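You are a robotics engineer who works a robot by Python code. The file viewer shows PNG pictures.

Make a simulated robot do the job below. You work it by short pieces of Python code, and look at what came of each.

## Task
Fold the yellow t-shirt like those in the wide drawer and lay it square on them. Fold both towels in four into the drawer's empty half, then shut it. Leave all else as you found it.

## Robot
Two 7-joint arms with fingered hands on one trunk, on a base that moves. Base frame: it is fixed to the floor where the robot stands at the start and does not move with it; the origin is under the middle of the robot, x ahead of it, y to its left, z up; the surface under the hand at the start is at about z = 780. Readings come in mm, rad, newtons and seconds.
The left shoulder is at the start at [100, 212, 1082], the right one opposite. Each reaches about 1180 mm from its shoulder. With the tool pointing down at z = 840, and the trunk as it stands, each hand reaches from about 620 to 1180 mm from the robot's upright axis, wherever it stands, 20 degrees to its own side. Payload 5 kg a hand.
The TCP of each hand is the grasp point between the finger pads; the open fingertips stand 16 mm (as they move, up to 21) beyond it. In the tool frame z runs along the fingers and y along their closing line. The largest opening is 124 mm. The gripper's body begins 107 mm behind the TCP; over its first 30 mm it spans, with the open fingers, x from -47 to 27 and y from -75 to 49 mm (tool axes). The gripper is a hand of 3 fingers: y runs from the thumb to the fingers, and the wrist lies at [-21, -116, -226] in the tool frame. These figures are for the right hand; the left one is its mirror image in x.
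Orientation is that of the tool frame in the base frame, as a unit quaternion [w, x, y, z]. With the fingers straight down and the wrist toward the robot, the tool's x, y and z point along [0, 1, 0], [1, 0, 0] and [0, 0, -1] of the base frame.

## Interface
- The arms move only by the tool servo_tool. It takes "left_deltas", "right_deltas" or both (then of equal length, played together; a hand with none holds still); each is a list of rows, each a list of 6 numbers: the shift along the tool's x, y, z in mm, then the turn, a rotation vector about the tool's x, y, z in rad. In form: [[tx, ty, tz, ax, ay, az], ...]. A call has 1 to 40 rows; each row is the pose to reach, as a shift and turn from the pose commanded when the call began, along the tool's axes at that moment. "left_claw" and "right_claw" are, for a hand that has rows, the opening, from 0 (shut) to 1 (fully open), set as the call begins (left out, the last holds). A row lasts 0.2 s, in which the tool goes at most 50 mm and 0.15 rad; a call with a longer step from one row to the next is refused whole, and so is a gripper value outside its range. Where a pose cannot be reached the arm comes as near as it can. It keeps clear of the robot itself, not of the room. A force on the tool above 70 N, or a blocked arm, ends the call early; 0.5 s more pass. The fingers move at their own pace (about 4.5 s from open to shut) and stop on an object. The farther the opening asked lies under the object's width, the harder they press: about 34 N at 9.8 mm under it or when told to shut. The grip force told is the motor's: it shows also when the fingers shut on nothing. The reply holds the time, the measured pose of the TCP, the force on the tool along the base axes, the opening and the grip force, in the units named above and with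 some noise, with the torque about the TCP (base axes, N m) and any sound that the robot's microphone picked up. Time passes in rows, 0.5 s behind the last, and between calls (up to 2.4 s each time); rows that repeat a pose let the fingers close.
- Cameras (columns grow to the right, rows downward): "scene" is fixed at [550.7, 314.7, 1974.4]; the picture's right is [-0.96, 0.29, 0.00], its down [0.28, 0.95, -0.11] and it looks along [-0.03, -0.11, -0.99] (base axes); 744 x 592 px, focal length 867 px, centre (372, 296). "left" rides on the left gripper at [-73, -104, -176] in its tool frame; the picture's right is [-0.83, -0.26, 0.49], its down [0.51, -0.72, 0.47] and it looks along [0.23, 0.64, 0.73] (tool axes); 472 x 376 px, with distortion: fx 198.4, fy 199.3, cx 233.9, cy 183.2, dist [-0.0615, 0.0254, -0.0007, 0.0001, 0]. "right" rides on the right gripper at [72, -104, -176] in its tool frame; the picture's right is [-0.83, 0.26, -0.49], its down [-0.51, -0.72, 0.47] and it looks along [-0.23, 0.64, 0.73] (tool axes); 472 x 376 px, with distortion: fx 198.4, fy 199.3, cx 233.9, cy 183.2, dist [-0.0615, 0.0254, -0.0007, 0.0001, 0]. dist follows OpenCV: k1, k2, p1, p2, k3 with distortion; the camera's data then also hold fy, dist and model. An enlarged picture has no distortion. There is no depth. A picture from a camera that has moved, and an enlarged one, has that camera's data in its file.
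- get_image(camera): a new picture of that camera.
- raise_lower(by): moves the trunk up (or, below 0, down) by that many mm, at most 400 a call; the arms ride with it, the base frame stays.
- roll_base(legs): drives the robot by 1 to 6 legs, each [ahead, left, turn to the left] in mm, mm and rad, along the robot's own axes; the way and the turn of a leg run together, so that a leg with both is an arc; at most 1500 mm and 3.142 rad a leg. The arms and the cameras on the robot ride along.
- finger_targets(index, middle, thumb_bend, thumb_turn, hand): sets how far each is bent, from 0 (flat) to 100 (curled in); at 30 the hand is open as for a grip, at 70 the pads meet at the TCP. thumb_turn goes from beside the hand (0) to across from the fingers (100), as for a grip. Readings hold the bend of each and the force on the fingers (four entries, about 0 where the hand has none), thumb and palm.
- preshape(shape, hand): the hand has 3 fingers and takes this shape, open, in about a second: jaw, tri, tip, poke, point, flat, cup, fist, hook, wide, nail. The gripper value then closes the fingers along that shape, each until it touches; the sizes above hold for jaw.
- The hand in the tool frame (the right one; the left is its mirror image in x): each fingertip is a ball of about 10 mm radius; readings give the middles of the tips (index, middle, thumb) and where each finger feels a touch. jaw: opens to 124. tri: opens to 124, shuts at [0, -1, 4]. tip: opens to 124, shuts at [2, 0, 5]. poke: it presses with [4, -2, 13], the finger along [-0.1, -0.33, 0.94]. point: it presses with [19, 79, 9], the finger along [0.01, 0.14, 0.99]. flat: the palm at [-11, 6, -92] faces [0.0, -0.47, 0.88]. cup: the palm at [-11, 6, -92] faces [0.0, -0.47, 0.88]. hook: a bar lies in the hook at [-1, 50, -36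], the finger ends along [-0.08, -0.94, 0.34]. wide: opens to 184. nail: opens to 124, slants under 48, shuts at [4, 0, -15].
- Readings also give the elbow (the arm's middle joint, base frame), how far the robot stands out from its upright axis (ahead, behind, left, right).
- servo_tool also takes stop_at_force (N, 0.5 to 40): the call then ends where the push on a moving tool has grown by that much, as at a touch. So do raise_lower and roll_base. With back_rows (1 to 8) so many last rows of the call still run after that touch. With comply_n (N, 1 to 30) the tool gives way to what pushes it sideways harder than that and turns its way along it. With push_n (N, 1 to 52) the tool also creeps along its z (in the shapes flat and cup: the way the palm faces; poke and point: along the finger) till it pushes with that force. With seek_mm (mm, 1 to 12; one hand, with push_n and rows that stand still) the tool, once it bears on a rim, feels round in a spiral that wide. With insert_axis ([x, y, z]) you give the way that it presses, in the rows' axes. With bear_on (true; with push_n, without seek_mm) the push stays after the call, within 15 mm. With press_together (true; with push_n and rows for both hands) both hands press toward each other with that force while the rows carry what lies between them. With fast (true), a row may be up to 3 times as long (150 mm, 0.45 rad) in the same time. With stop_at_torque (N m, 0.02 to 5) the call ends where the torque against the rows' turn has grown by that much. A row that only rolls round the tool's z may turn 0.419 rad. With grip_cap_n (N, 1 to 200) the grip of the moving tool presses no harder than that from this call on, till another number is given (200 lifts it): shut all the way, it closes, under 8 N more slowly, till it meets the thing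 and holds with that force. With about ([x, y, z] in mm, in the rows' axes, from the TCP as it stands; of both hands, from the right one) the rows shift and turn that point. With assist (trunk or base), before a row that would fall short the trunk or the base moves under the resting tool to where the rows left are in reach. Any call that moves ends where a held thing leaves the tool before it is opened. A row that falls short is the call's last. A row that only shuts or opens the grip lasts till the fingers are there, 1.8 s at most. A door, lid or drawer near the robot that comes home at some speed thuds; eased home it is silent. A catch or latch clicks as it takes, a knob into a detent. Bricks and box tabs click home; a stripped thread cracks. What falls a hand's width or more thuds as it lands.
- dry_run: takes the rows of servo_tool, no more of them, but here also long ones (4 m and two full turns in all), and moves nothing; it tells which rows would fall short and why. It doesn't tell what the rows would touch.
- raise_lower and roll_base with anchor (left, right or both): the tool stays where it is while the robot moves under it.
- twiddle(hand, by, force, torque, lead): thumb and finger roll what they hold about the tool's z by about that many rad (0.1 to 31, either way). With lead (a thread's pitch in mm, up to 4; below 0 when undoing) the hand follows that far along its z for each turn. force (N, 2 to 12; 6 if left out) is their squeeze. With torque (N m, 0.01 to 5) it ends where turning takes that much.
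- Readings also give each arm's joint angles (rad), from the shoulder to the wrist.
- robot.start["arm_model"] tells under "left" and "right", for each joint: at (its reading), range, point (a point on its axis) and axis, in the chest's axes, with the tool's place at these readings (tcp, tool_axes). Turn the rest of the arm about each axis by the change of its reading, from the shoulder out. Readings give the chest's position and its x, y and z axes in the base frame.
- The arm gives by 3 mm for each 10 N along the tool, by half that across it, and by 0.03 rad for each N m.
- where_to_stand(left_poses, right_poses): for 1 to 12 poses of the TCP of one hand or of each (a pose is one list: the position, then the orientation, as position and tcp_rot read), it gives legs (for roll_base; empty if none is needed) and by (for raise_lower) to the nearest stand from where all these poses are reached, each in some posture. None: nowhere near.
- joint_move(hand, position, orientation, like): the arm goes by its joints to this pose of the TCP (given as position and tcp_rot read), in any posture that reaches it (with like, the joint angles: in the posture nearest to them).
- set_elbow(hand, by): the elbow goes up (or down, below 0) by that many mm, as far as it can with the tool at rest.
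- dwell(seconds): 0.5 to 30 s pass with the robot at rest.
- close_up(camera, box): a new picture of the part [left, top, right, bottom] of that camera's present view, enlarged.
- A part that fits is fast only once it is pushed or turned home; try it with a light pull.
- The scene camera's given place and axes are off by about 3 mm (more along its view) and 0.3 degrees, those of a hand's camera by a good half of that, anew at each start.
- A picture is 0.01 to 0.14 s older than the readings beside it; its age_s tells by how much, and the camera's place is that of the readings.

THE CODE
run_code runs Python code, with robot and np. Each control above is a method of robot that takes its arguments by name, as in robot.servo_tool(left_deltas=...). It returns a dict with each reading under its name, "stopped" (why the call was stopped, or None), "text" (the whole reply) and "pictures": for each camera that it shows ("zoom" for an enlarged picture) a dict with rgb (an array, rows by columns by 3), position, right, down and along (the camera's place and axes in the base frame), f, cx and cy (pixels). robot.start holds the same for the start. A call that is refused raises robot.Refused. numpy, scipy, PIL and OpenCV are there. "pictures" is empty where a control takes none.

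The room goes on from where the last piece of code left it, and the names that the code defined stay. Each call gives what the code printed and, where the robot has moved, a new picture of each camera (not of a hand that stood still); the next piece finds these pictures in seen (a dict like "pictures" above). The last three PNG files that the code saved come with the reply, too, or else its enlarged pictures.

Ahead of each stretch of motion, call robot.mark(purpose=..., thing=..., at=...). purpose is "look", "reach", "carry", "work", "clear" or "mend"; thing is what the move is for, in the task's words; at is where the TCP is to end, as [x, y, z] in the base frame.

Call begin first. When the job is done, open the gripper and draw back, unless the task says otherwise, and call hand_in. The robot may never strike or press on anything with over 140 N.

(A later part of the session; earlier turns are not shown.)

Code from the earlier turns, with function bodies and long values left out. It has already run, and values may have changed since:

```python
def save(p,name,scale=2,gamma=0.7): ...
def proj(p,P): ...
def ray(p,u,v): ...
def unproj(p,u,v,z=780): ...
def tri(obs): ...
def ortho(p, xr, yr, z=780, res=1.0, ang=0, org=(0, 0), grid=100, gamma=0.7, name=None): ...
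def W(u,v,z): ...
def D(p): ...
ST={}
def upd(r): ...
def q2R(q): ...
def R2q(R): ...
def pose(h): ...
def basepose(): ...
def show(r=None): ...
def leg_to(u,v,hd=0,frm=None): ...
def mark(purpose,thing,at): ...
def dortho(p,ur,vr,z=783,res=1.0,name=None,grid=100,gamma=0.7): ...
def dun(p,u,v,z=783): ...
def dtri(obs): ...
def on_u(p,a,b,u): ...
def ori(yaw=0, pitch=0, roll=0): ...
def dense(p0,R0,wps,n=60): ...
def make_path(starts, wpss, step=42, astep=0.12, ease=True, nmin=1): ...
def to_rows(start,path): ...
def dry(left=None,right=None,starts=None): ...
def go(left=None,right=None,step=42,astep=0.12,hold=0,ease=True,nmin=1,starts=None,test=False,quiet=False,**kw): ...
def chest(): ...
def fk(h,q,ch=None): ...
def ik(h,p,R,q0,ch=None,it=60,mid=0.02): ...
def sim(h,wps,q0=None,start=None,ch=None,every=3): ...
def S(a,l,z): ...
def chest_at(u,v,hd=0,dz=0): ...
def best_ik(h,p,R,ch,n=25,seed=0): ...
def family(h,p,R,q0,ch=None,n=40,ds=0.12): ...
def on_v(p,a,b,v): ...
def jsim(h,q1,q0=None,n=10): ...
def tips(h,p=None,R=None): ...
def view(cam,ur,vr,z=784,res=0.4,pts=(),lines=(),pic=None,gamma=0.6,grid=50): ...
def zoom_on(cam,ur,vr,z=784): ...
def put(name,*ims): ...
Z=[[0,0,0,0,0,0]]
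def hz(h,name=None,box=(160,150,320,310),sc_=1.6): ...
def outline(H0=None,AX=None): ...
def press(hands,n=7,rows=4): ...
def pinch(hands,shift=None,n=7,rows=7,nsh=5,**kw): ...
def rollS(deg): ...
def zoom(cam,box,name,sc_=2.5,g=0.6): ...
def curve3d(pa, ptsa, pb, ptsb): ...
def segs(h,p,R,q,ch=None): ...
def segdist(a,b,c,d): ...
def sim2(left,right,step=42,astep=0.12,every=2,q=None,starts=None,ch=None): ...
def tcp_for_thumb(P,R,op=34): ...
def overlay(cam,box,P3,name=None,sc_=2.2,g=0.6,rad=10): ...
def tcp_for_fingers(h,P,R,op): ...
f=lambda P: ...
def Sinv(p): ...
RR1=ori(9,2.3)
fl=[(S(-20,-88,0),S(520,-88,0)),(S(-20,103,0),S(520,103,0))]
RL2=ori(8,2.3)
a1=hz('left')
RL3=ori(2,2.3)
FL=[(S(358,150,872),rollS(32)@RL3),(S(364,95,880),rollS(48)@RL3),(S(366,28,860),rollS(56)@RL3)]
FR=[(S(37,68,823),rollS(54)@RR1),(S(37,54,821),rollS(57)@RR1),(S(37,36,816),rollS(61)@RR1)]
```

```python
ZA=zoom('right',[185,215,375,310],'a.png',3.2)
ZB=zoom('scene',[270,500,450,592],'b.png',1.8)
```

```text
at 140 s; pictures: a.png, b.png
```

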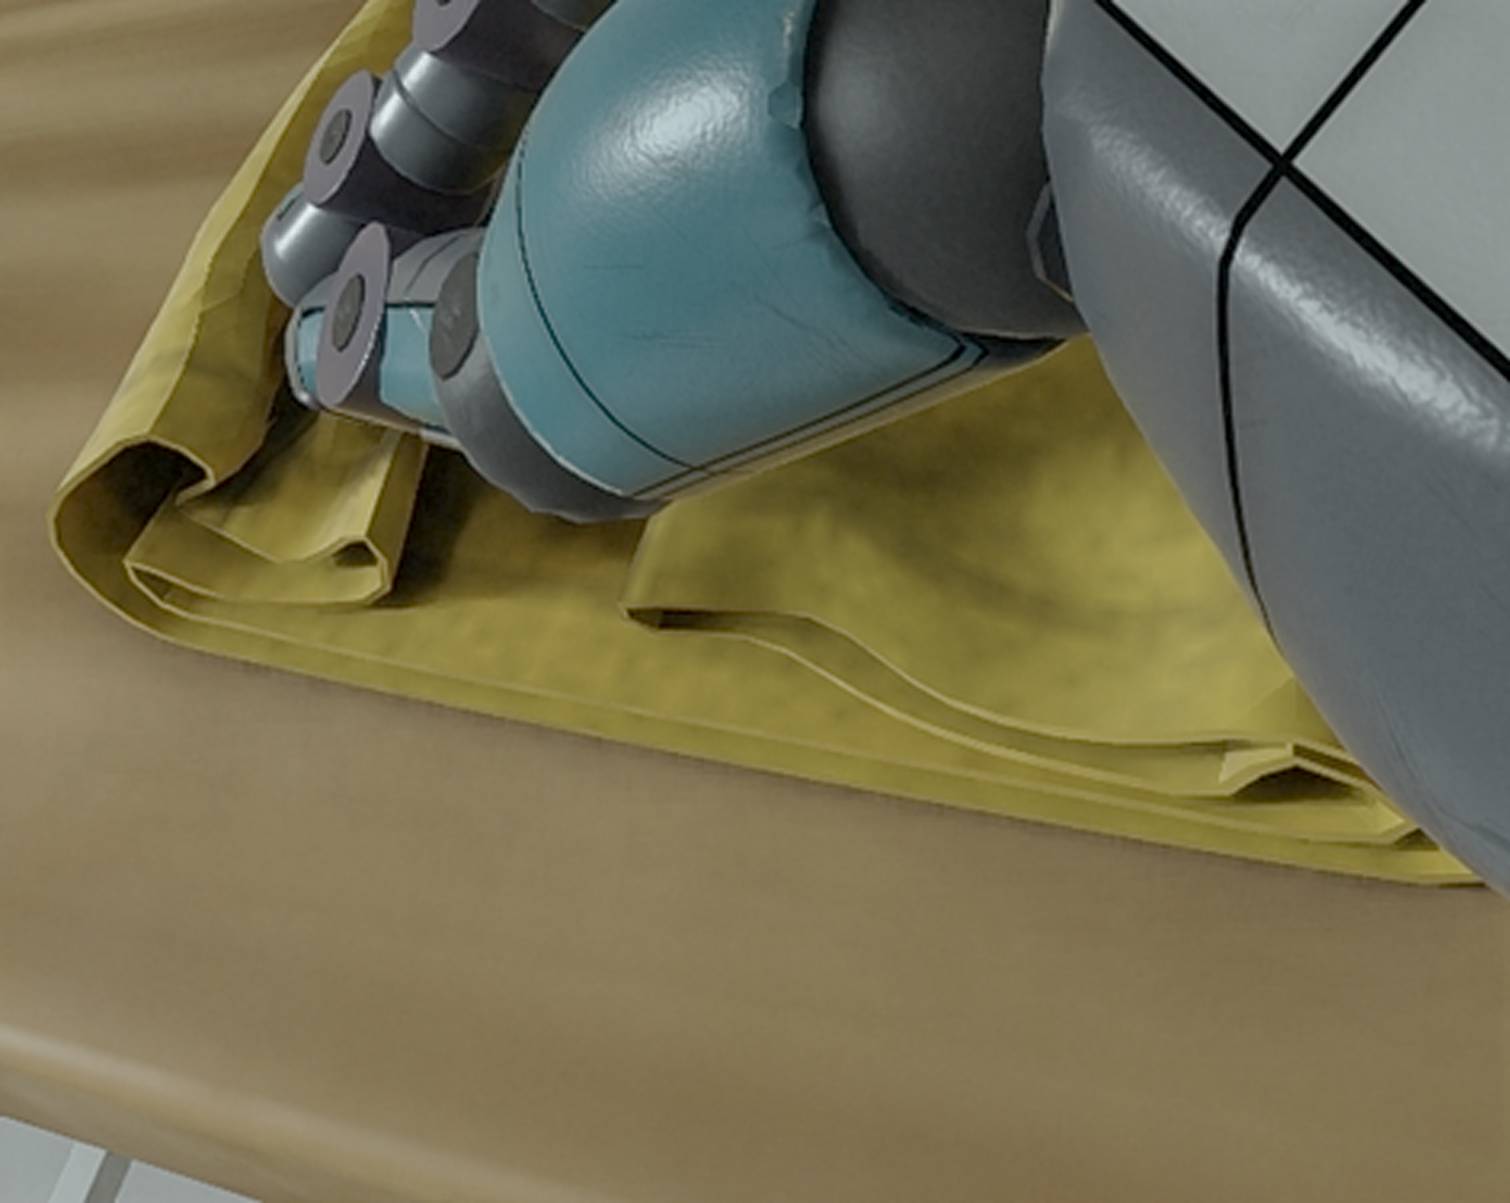

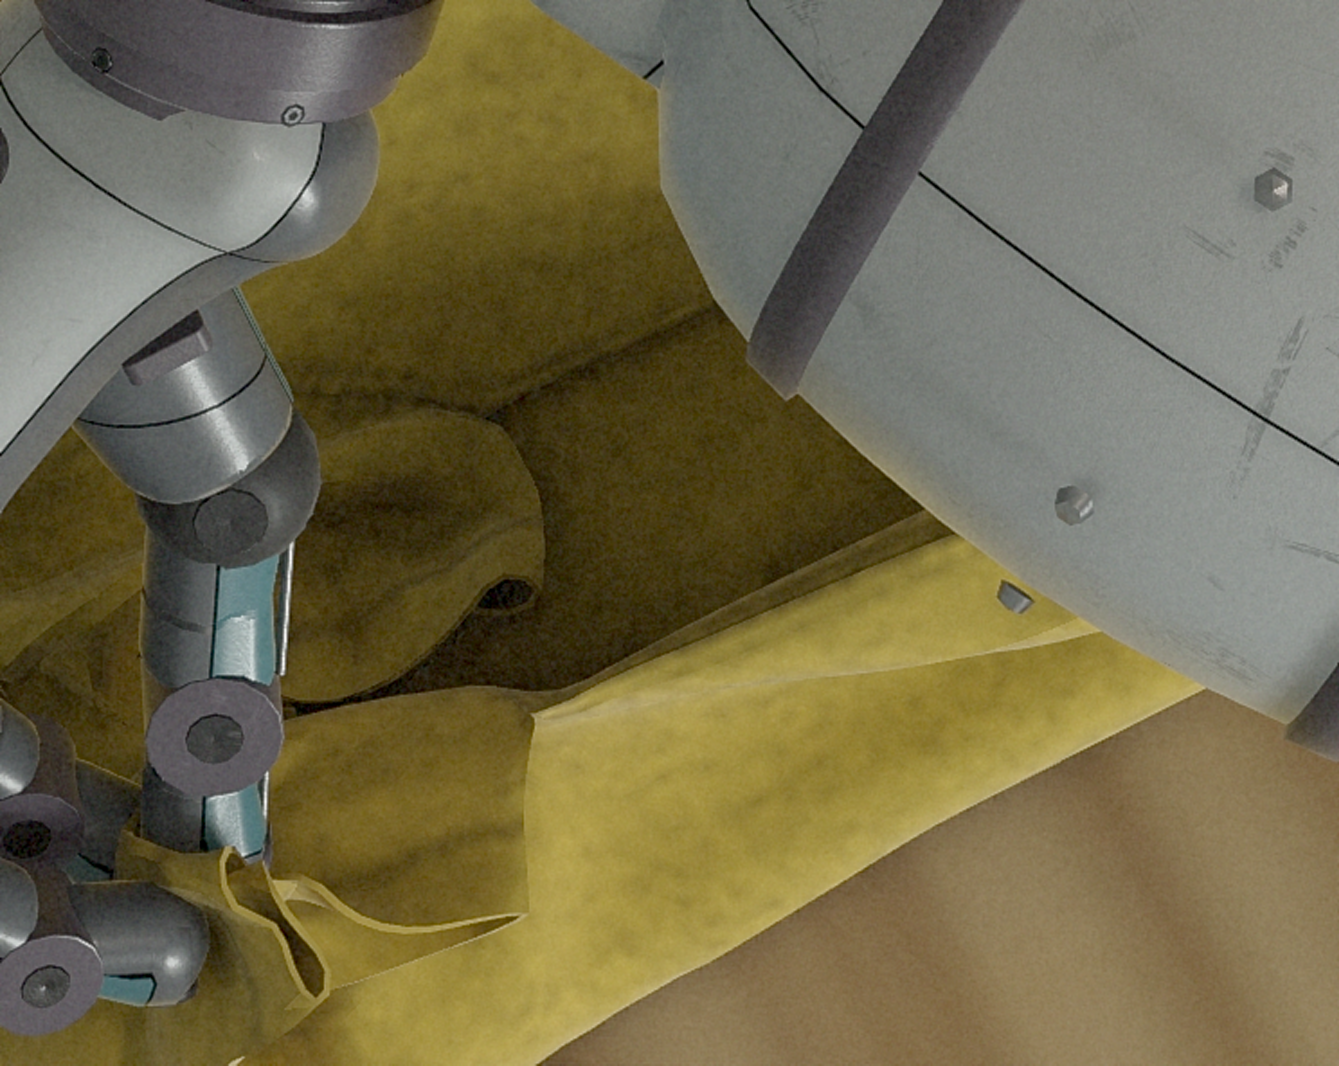

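```python
FL=[(S(366,-22,842),rollS(56)@RL3)]
FR=[(S(37,17,814),rollS(62)@RR1)]
r=go(left=FL,right=FR,step=12,astep=0.08)
put('a.png',view('scene',(390,960),(130,540),res=0.6,lines=fl,z=788),hz('right',box=(150,160,400,330),sc_=2))
ZB=zoom('scene',[230,470,410,592],'b.png',1.6)
```

```text
stopped: None | sound: []
left p [796.  263.5 841.9] z [ 0.1   0.83 -0.55] y [ 0.99 -0.05  0.11] F [-0.4  0.2  0. ] open 0.0 grip 34.6 elb [ 415.  461. 1028.] q [ 2.09 -0.13 -1.66  0.93  0.38 -1.75  0.68]
right p [471.3 327.  813.6] z [ 0.11  0.88 -0.46] y [ 0.97 -0.    0.23] F [0.8 0.4 0.3] open 0.0 grip 33.9 elb [ 112. -262.  871.] q [ 1.22  1.04 -1.    2.3   0.22 -0.41  1.91]
base [-1.51999e+02  3.47298e+02 -3.00000e-03] chest [ -67.  348. 1095.] trunk [-272.0, 292.0] t 141.1
["left joints allow a turn about the tool's z of: [1.396, -0.698]", "right joints allow a turn about the tool's z of: [1.396, -2.618]"]
at 141 s; pictures: scene, right, left, a.png, b.png
```

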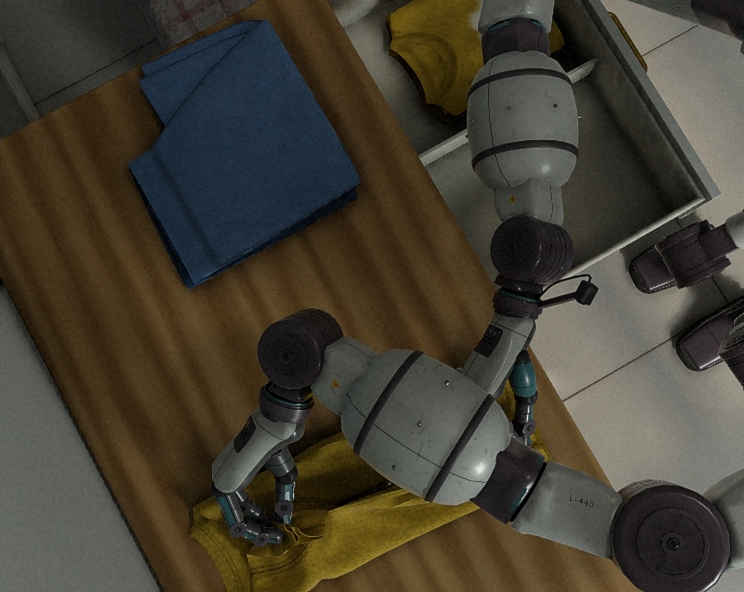

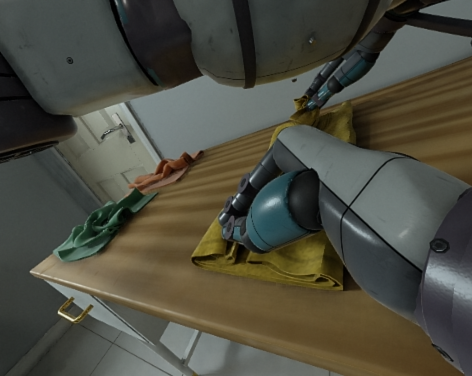

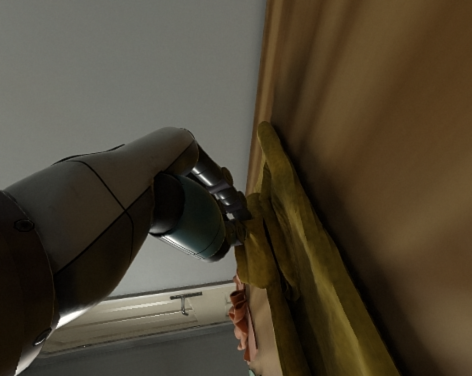

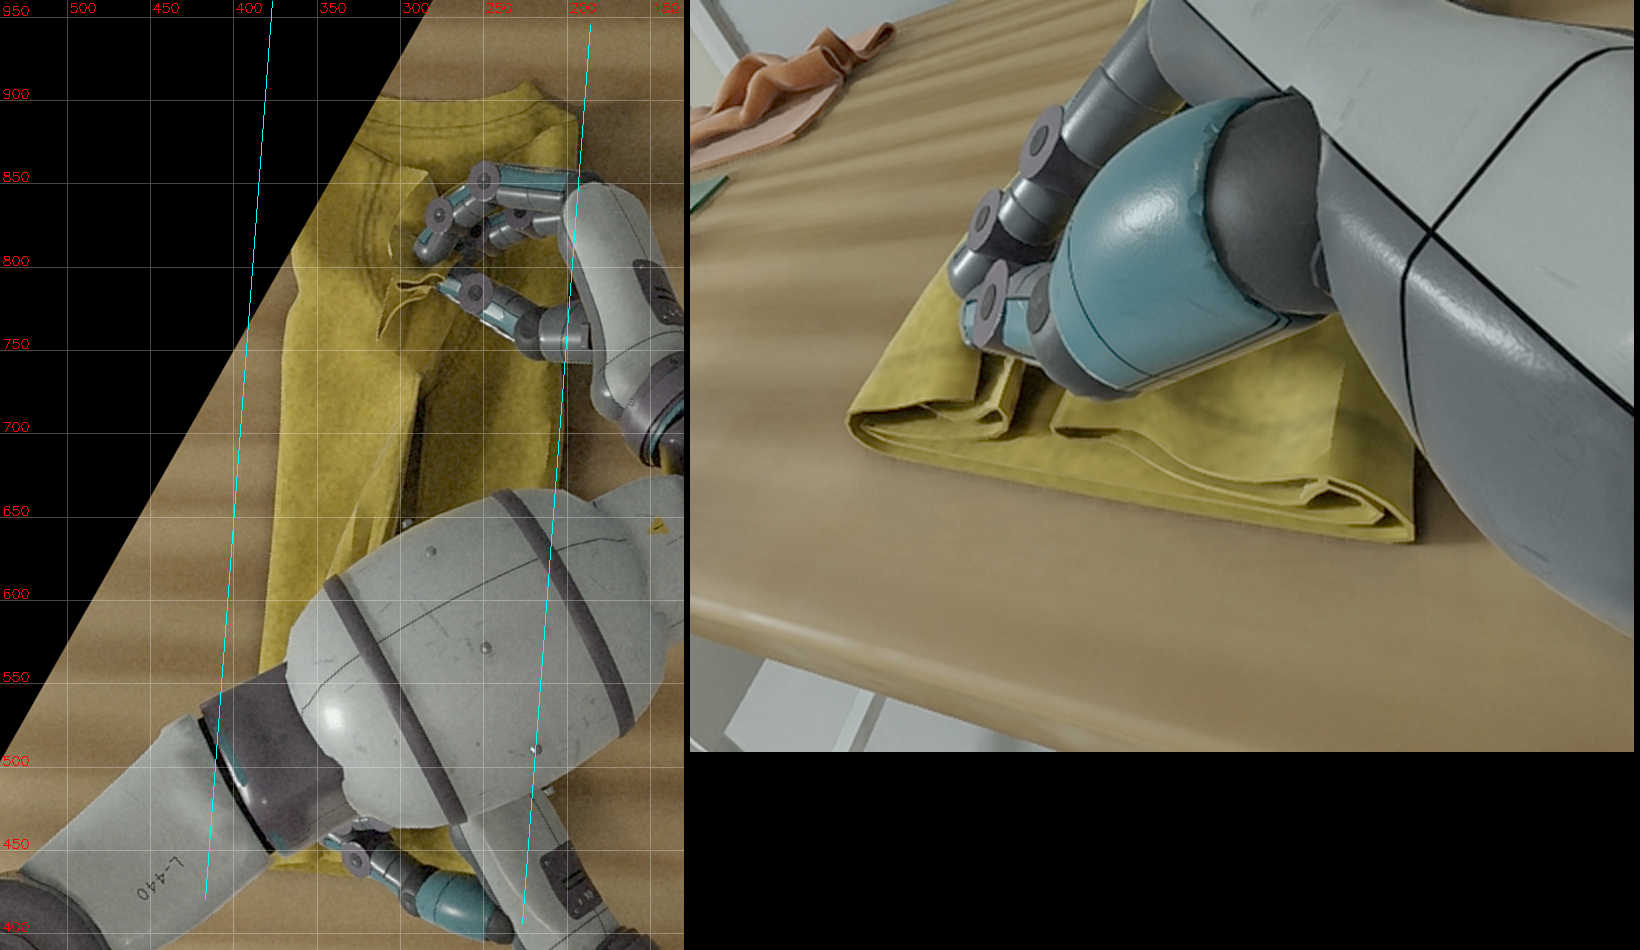

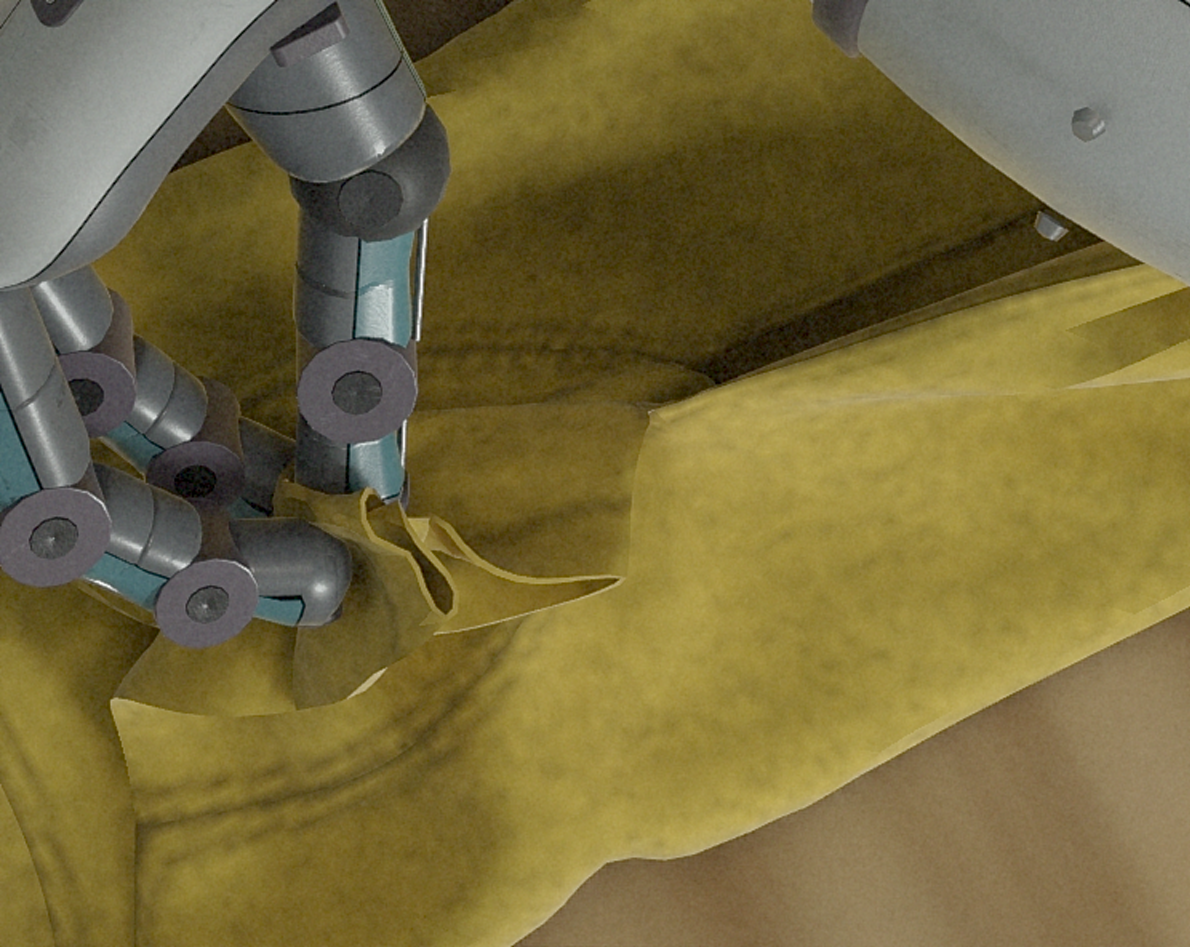

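```python
FL=[(S(366,20,830),rollS(58)@RL3)]
FR=[(S(37,38,812),rollS(62)@RR1)]
r=go(left=FL,right=FR,step=10,astep=0.08)
put('a.png',view('scene',(390,960),(130,540),res=0.6,lines=fl,z=790),hz('right',box=(150,160,400,330),sc_=2))
```

```text
stopped: None | sound: []
left p [799.5 305.5 829.8] z [ 0.1   0.84 -0.53] y [ 0.99 -0.05  0.11] F [-0.1  0.   0.2] open 0.0 grip 33.7 elb [ 421.  499. 1024.] q [ 2.09 -0.05 -1.69  1.01  0.37 -1.76  0.7 ]
right p [472.6 348.8 812.5] z [ 0.11  0.88 -0.46] y [ 0.97 -0.    0.23] F [0.5 0.1 0.4] open 0.0 grip 34.0 elb [ 126. -249.  859.] q [ 1.24  1.   -1.03  2.3   0.19 -0.45  1.93]
base [-1.51999e+02  3.47298e+02 -3.00000e-03] chest [ -67.  348. 1095.] trunk [-272.0, 292.0] t 142.8
["left joints allow a turn about the tool's z of: [1.571, -0.873]", "right joints allow a turn about the tool's z of: [1.571, -2.618]"]
at 143 s; pictures: scene, right, left, a.png
```

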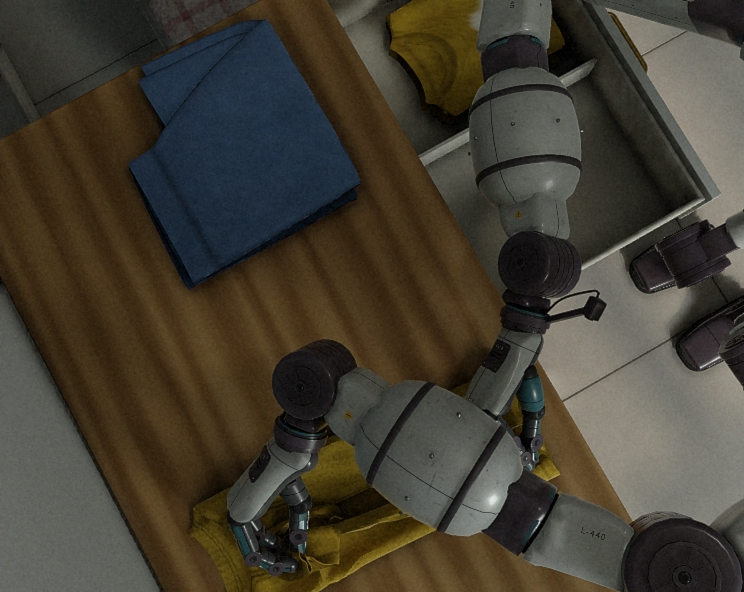

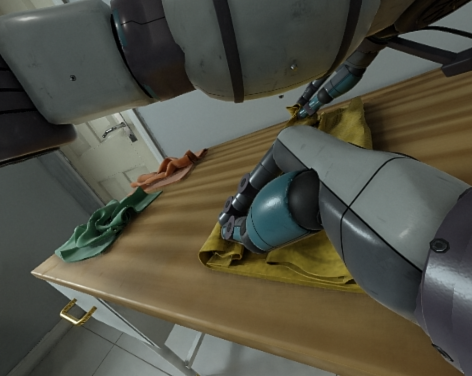

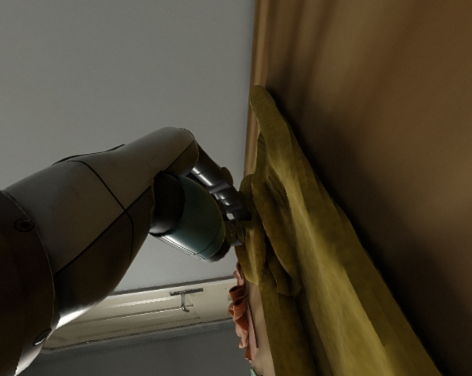

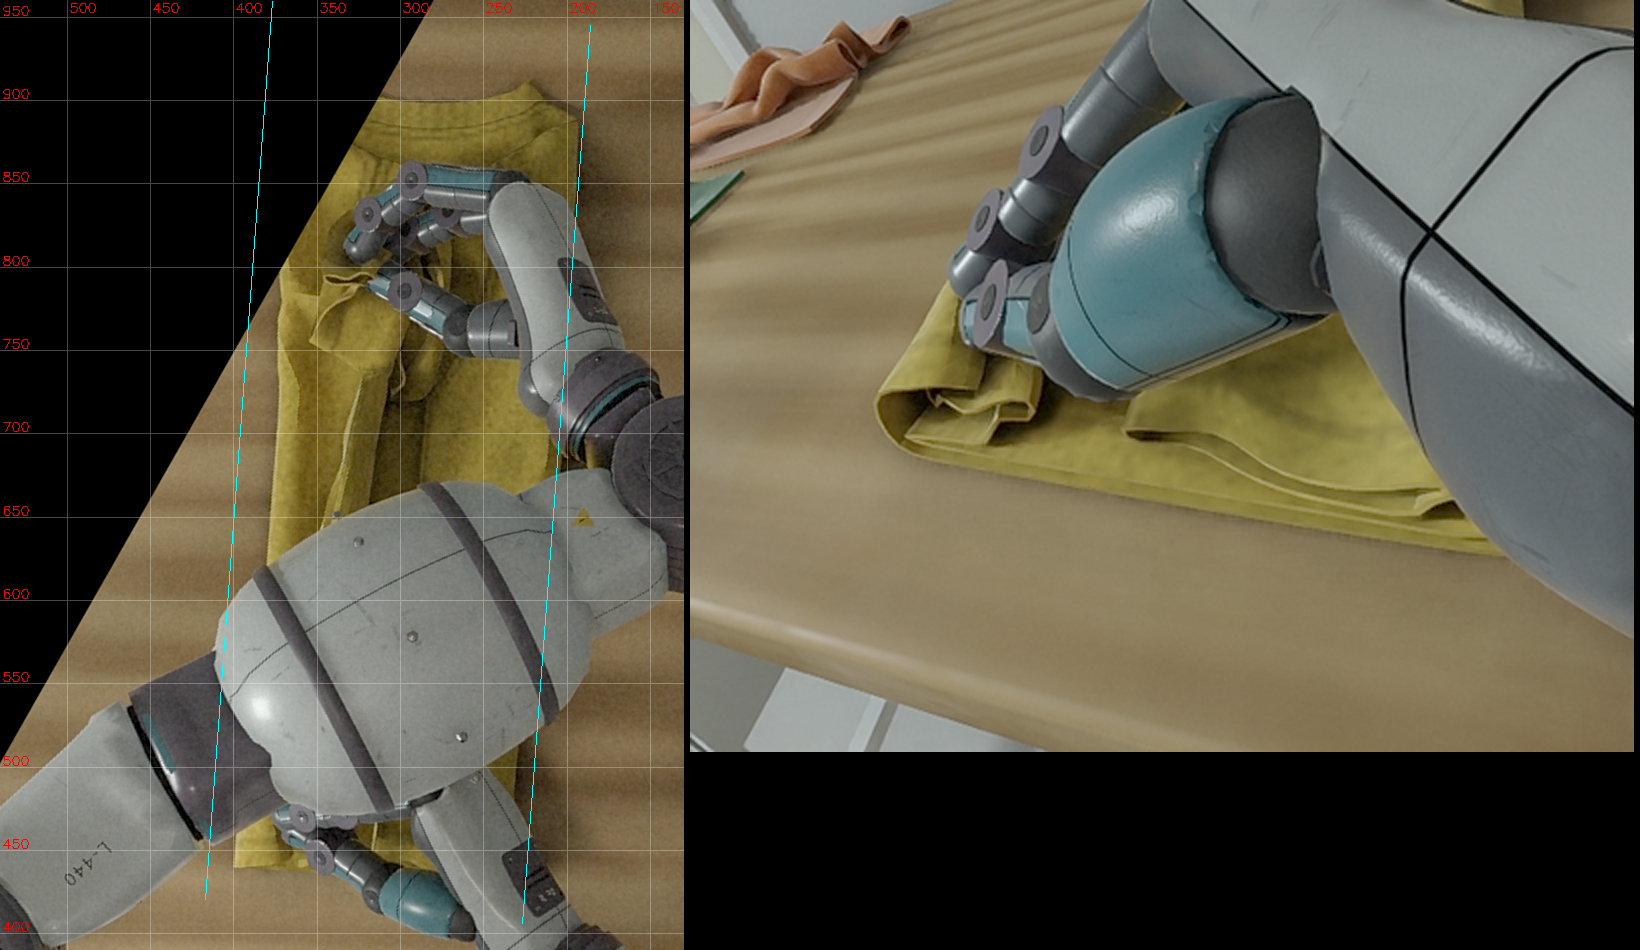

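```python
mark('mend','yellow t-shirt left side fold',S(364,175,865))
FL=[(S(366,45,868),rollS(55)@RL3),(S(364,110,890),rollS(40)@RL3),(S(360,185,862),rollS(20)@RL3)]
FR=[(S(37,55,835),rollS(55)@RR1),(S(37,100,852),rollS(40)@RR1),(S(37,148,836),rollS(20)@RR1)]
sim2(FL,FR,step=18,astep=0.08,every=6)
r=go(left=FL,right=FR,step=18,astep=0.08)
put('a.png',view('scene',(390,960),(130,540),res=0.6,lines=fl,z=788),hz('right',box=(150,160,400,376),sc_=2))
put('b.png',hz('left',box=(170,100,472,376),sc_=2))
```

```text
0 gap 24  l err0 j6:0.24 elb[ 422  505 1025] r err0 j4:0.21 elb[ 132 -247  861]
6 gap 35  l err0 j6:0.27 elb[ 421  624 1029] r err0 j4:0.16 elb[ 239 -186  878]
12 gap 46  l err0 j6:0.45 elb[385 735 985] r err0 j4:0.26 elb[335 -78 896]
stopped: None | sound: []
left p [806.4 469.5 862.9] z [ 0.07  0.34 -0.94] y [1.   0.01 0.08] F [-0.3  0.2  0.3] open 0.0 grip 34.2 elb [ 387.  744. 1015.] q [ 2.03  0.47 -1.32  1.44  0.62 -1.51  0.81]
right p [480.8 456.7 835.5] z [ 0.06  0.35 -0.94] y [0.98 0.13 0.11] F [ 0.1 -0.  -0.3] open 0.0 grip 34.3 elb [349. -91. 943.] q [ 1.85  0.56 -1.35  2.25  0.62 -1.4   1.58]
base [-1.51999e+02  3.47298e+02 -3.00000e-03] chest [ -67.  347. 1095.] trunk [-272.0, 292.0] t 146.0
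["left joints allow a turn about the tool's z of: [2.094, -1.92]", "right joints allow a turn about the tool's z of: [1.222, -1.047]"]
at 146 s; pictures: scene, right, left, a.png, b.png
```

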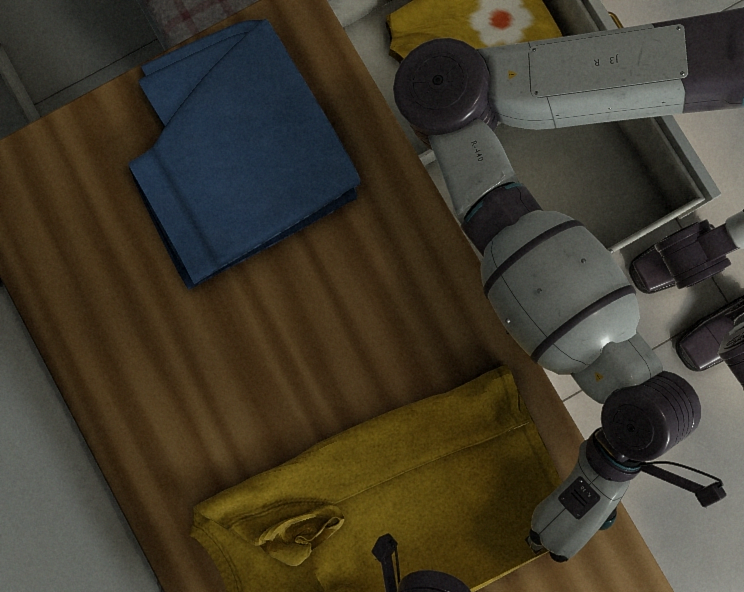

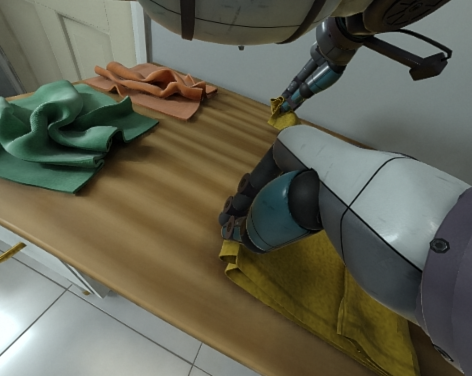

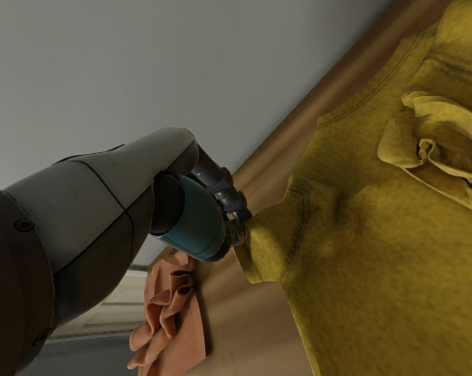

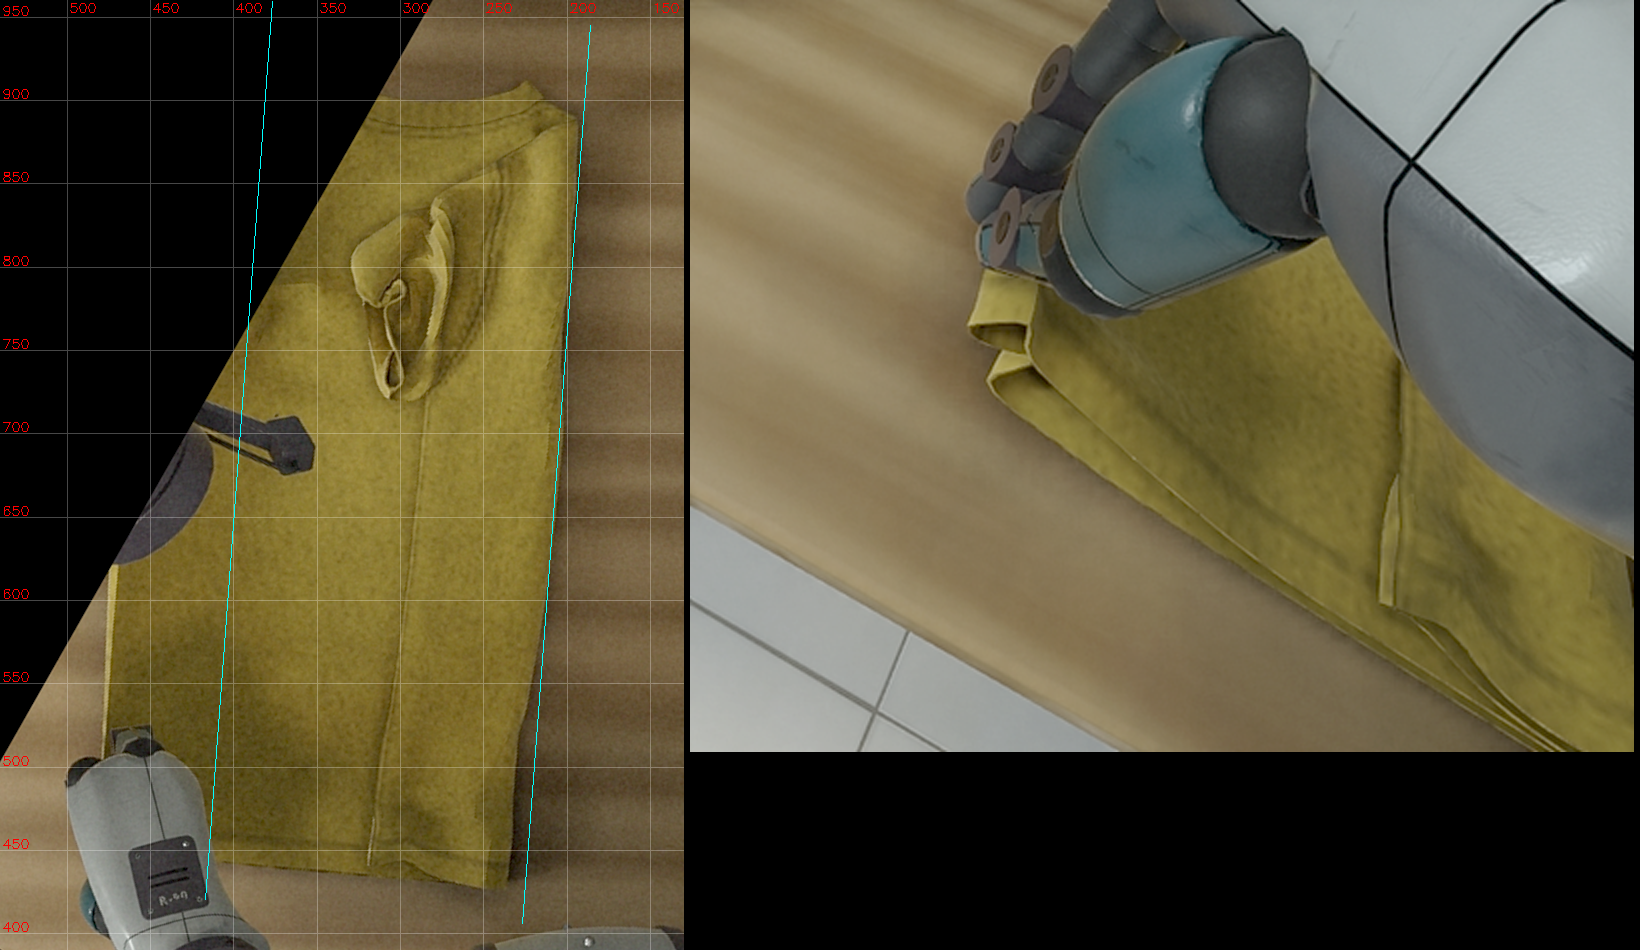

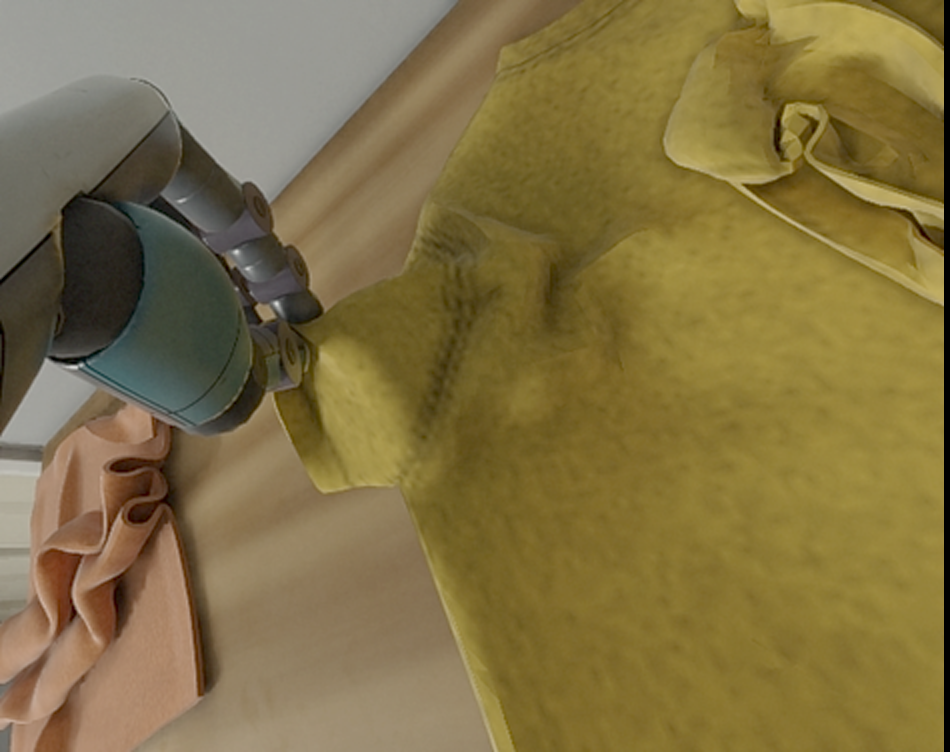

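```python
mark('work','yellow t-shirt left side fold',S(366,16,836))
FL=[(S(363,140,880),rollS(38)@RL3),(S(365,90,882),rollS(54)@RL3),(S(366,42,864),rollS(63)@RL3),(S(366,18,838),rollS(66)@RL3)]
FR=[(S(37,118,836),rollS(34)@RR1),(S(37,88,832),rollS(48)@RR1),(S(37,58,823),rollS(58)@RR1),(S(37,38,813),rollS(62)@RR1)]
go(left=FL,right=FR,step=18,astep=0.08,test=True)
r=go(left=FL,right=FR,step=18,astep=0.08)
put('a.png',view('scene',(390,960),(130,540),res=0.6,lines=fl,z=790),hz('right',box=(150,160,400,330),sc_=2))
```

```text
14 rows: every row is in reach
left fingertips at the last pose, as now bent (base frame): [[720.0, 477.0, 826.0], [716.0, 487.0, 849.0], [704.0, 476.0, 837.0]]
right fingertips at the last pose, as now bent (base frame): [[383.0, 456.0, 820.0], [388.0, 445.0, 798.0], [376.0, 449.0, 810.0]]
stopped: None | sound: []
left p [799.  304.4 837.5] z [ 0.11  0.91 -0.4 ] y [ 0.99 -0.07  0.11] F [-0.6 -0.2  0.4] open 0.0 grip 33.8 elb [ 416.  481. 1007.] q [ 2.05 -0.09 -1.68  0.96  0.23 -1.8   0.58]
right p [472.5 348.5 813.5] z [ 0.1   0.88 -0.46] y [0.98 0.   0.22] F [0.5 0.4 0.5] open 0.0 grip 34.5 elb [ 130. -251.  864.] q [ 1.26  1.   -1.05  2.3   0.18 -0.45  1.95]
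base [-1.51977e+02  3.47395e+02 -3.00000e-03] chest [ -67.  348. 1095.] trunk [-272.0, 292.0] t 149.6
["left joints allow a turn about the tool's z of: [1.396, -0.175]", "right joints allow a turn about the tool's z of: [1.396, -2.269]"]
at 150 s; pictures: scene, right, left, a.png
```

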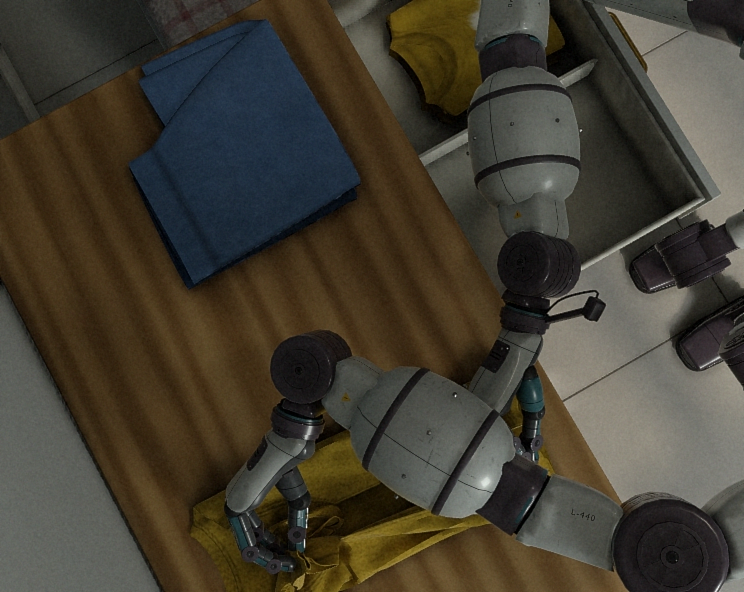

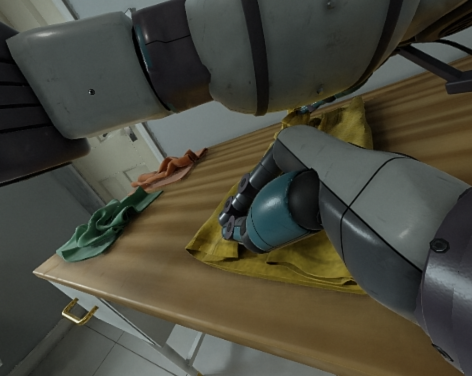

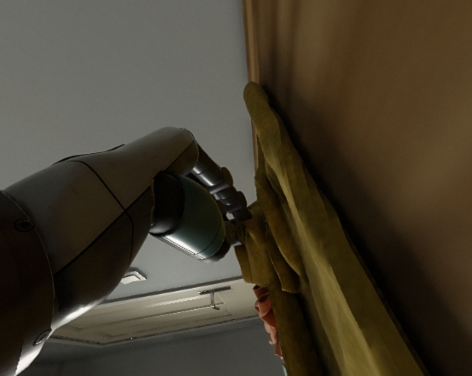

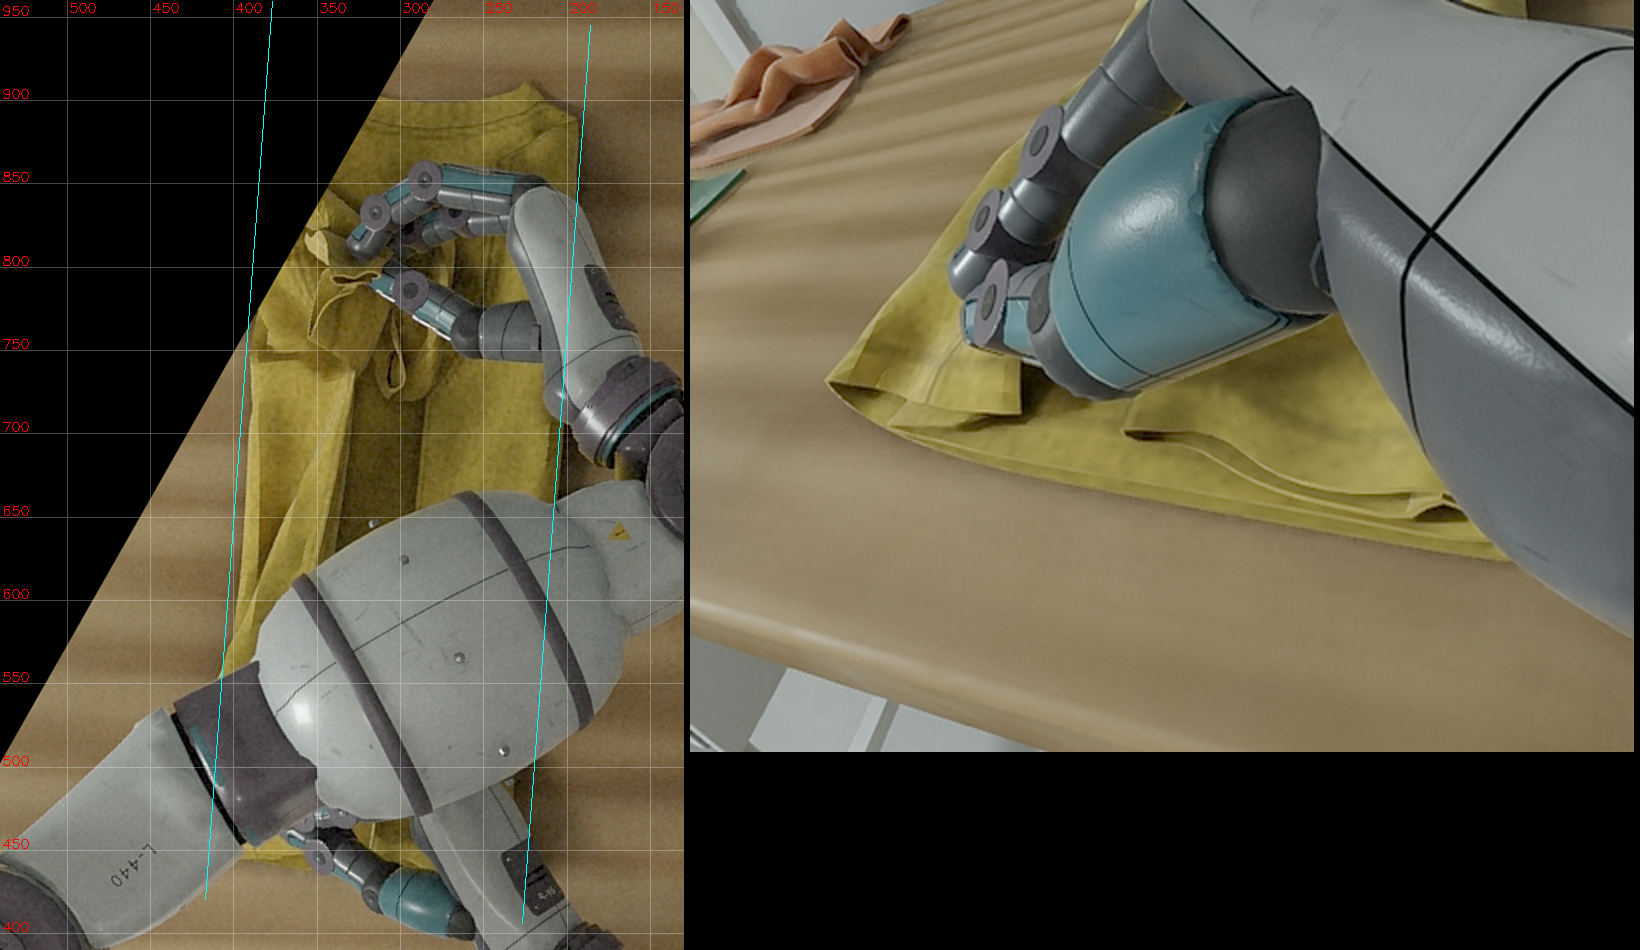

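```python
z=robot.get_image(camera='right')['pictures']['right']
print(dun(z,186,249,800).round(0),dun(z,186,249,790).round(0))
mark('clear','yellow t-shirt',S(366,-10,900))
r=upd(robot.servo_tool(left_deltas=Z*7,right_deltas=Z*7,left_claw=44/124,right_claw=44/124)); print(ST['left_opening'],ST['right_opening'])
pl,Rl=pose('left'); pr,Rr=pose('right')
wl=[(pl+[0,-22,22],Rl),(pl+[-30,40,90],rollS(30)@RL3),((660,480,930),ori(-10,0))]
wr=[(pr+[0,-22,22],Rr),(pr+[0,-70,65],rollS(35)@RR1),((480,230,890),ori(15,0))]
sim2(wl,wr,step=30,every=3)
r=go(left=wl,right=wr,step=30)
put('a.png',view('scene',(390,960),(130,540),res=0.6,lines=fl,z=790),view('left',(390,960),(130,540),res=0.6,lines=fl,z=790))
```

```text
[451. 419. 800.] [460. 433. 790.]
45.4 41.7
0 gap -2  l err0 j6:0.21 elb[ 414  468 1009] r err0 j4:0.20 elb[ 125 -258  874]
1 gap -0  l err0 j6:0.20 elb[ 415  468 1016] r err0 j4:0.18 elb[ 124 -272  901]
2 gap 14  l err0 j6:0.19 elb[ 420  493 1022] r err0 j4:0.15 elb[ 131 -280  928]
3 gap 29  l err0 j6:0.18 elb[ 424  523 1024] r err0 j4:0.13 elb[ 138 -284  948]
6 gap 79  l err0 j6:0.19 elb[ 419  618 1009] r err0 j4:0.11 elb[ 163 -281  980]
9 gap 99  l err0 j6:0.27 elb[385 727 976] r err0 j4:0.13 elb[ 204 -262 1005]
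12 gap 147  l err0 j6:0.38 elb[327 825 954] r err0 j4:0.17 elb[ 242 -238 1020]
13 gap 159  l err0 j6:0.41 elb[317 839 954] r err0 j4:0.18 elb[ 247 -235 1022]
stopped: None | sound: []
left p [658.9 479.1 930.4] z [ 0.  0. -1.] y [ 0.99 -0.17  0.  ] F [-0.   0.3  0.3] open 45.2 grip 0.0 elb [316. 839. 954.] q [ 1.81  0.68 -0.88  1.87  0.9  -1.6   0.73]
right p [480.7 229.9 889.6] z [-0.    0.01 -1.  ] y [ 0.97  0.26 -0.  ] F [ 0.   0.1 -0.2] open 41.7 grip 0.1 elb [ 245. -241. 1058.] q [ 2.09  0.98 -1.36  2.33  1.04 -1.4   1.11]
base [-1.51999e+02  3.47298e+02 -3.00000e-03] chest [ -67.  348. 1095.] trunk [-272.0, 292.0] t 155.6
["left joints allow a turn about the tool's z of: [3.491, -2.618]", "right joints allow a turn about the tool's z of: [1.745, -4.014]"]
at 156 s; pictures: scene, right, left, a.png
```

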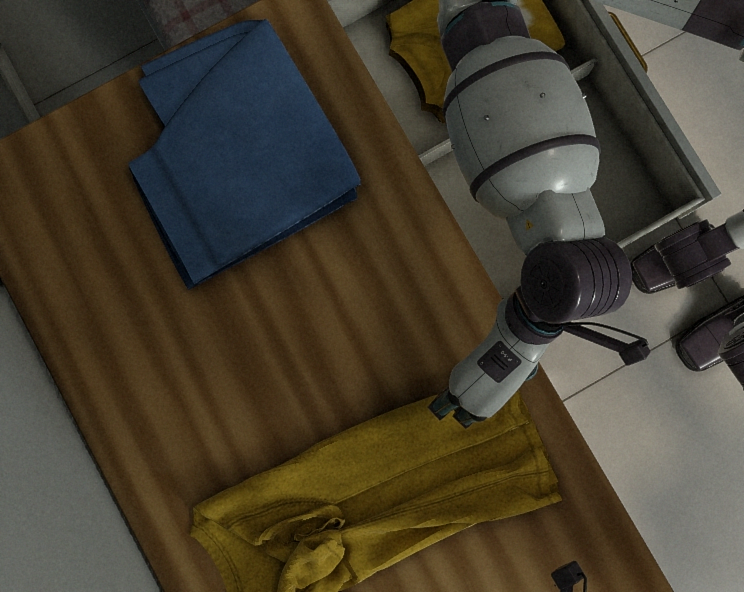

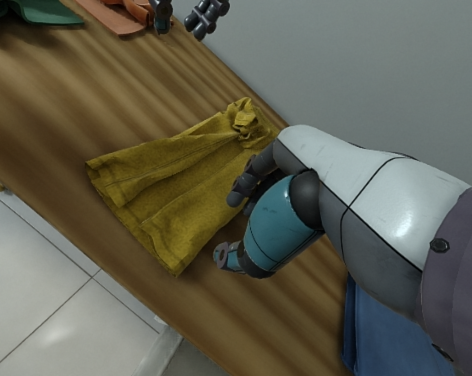

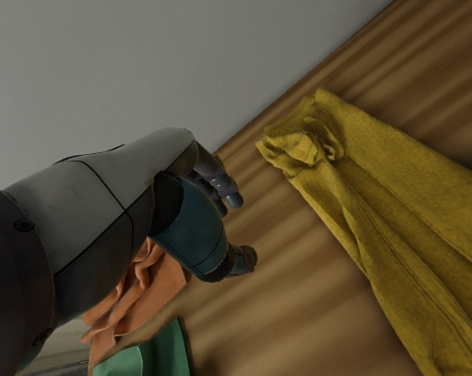

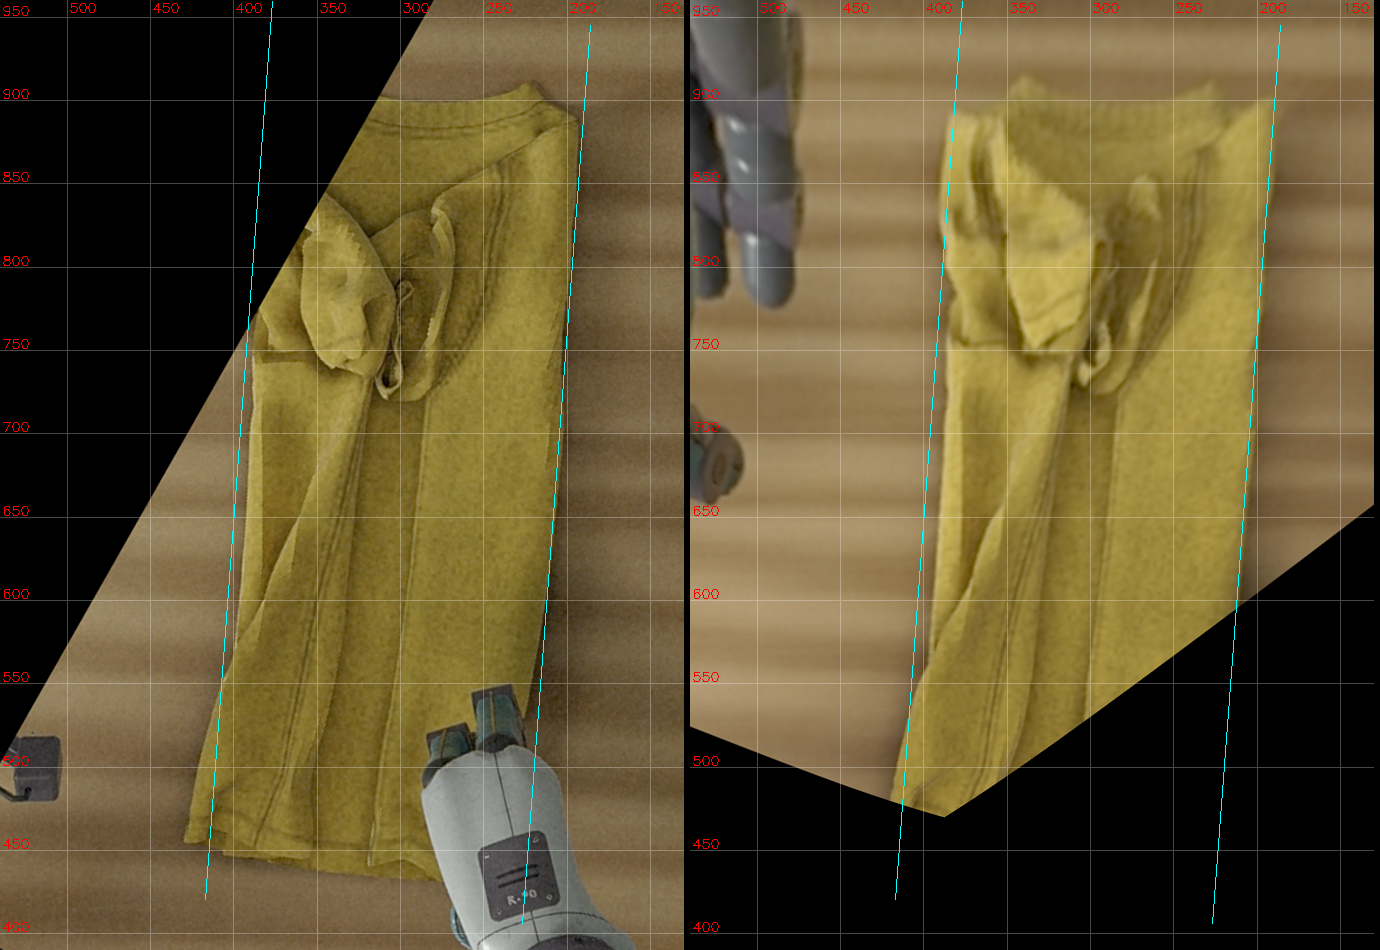

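```python
ZA=zoom('right',[200,85,290,155],'a.png',2.5)
ZB=zoom('left',[245,85,365,200],'b.png',2.6)
ZC=zoom('right',[75,145,215,285],'c.png',2.6)
```

```text
at 156 s; pictures: a.png, b.png, c.png
```

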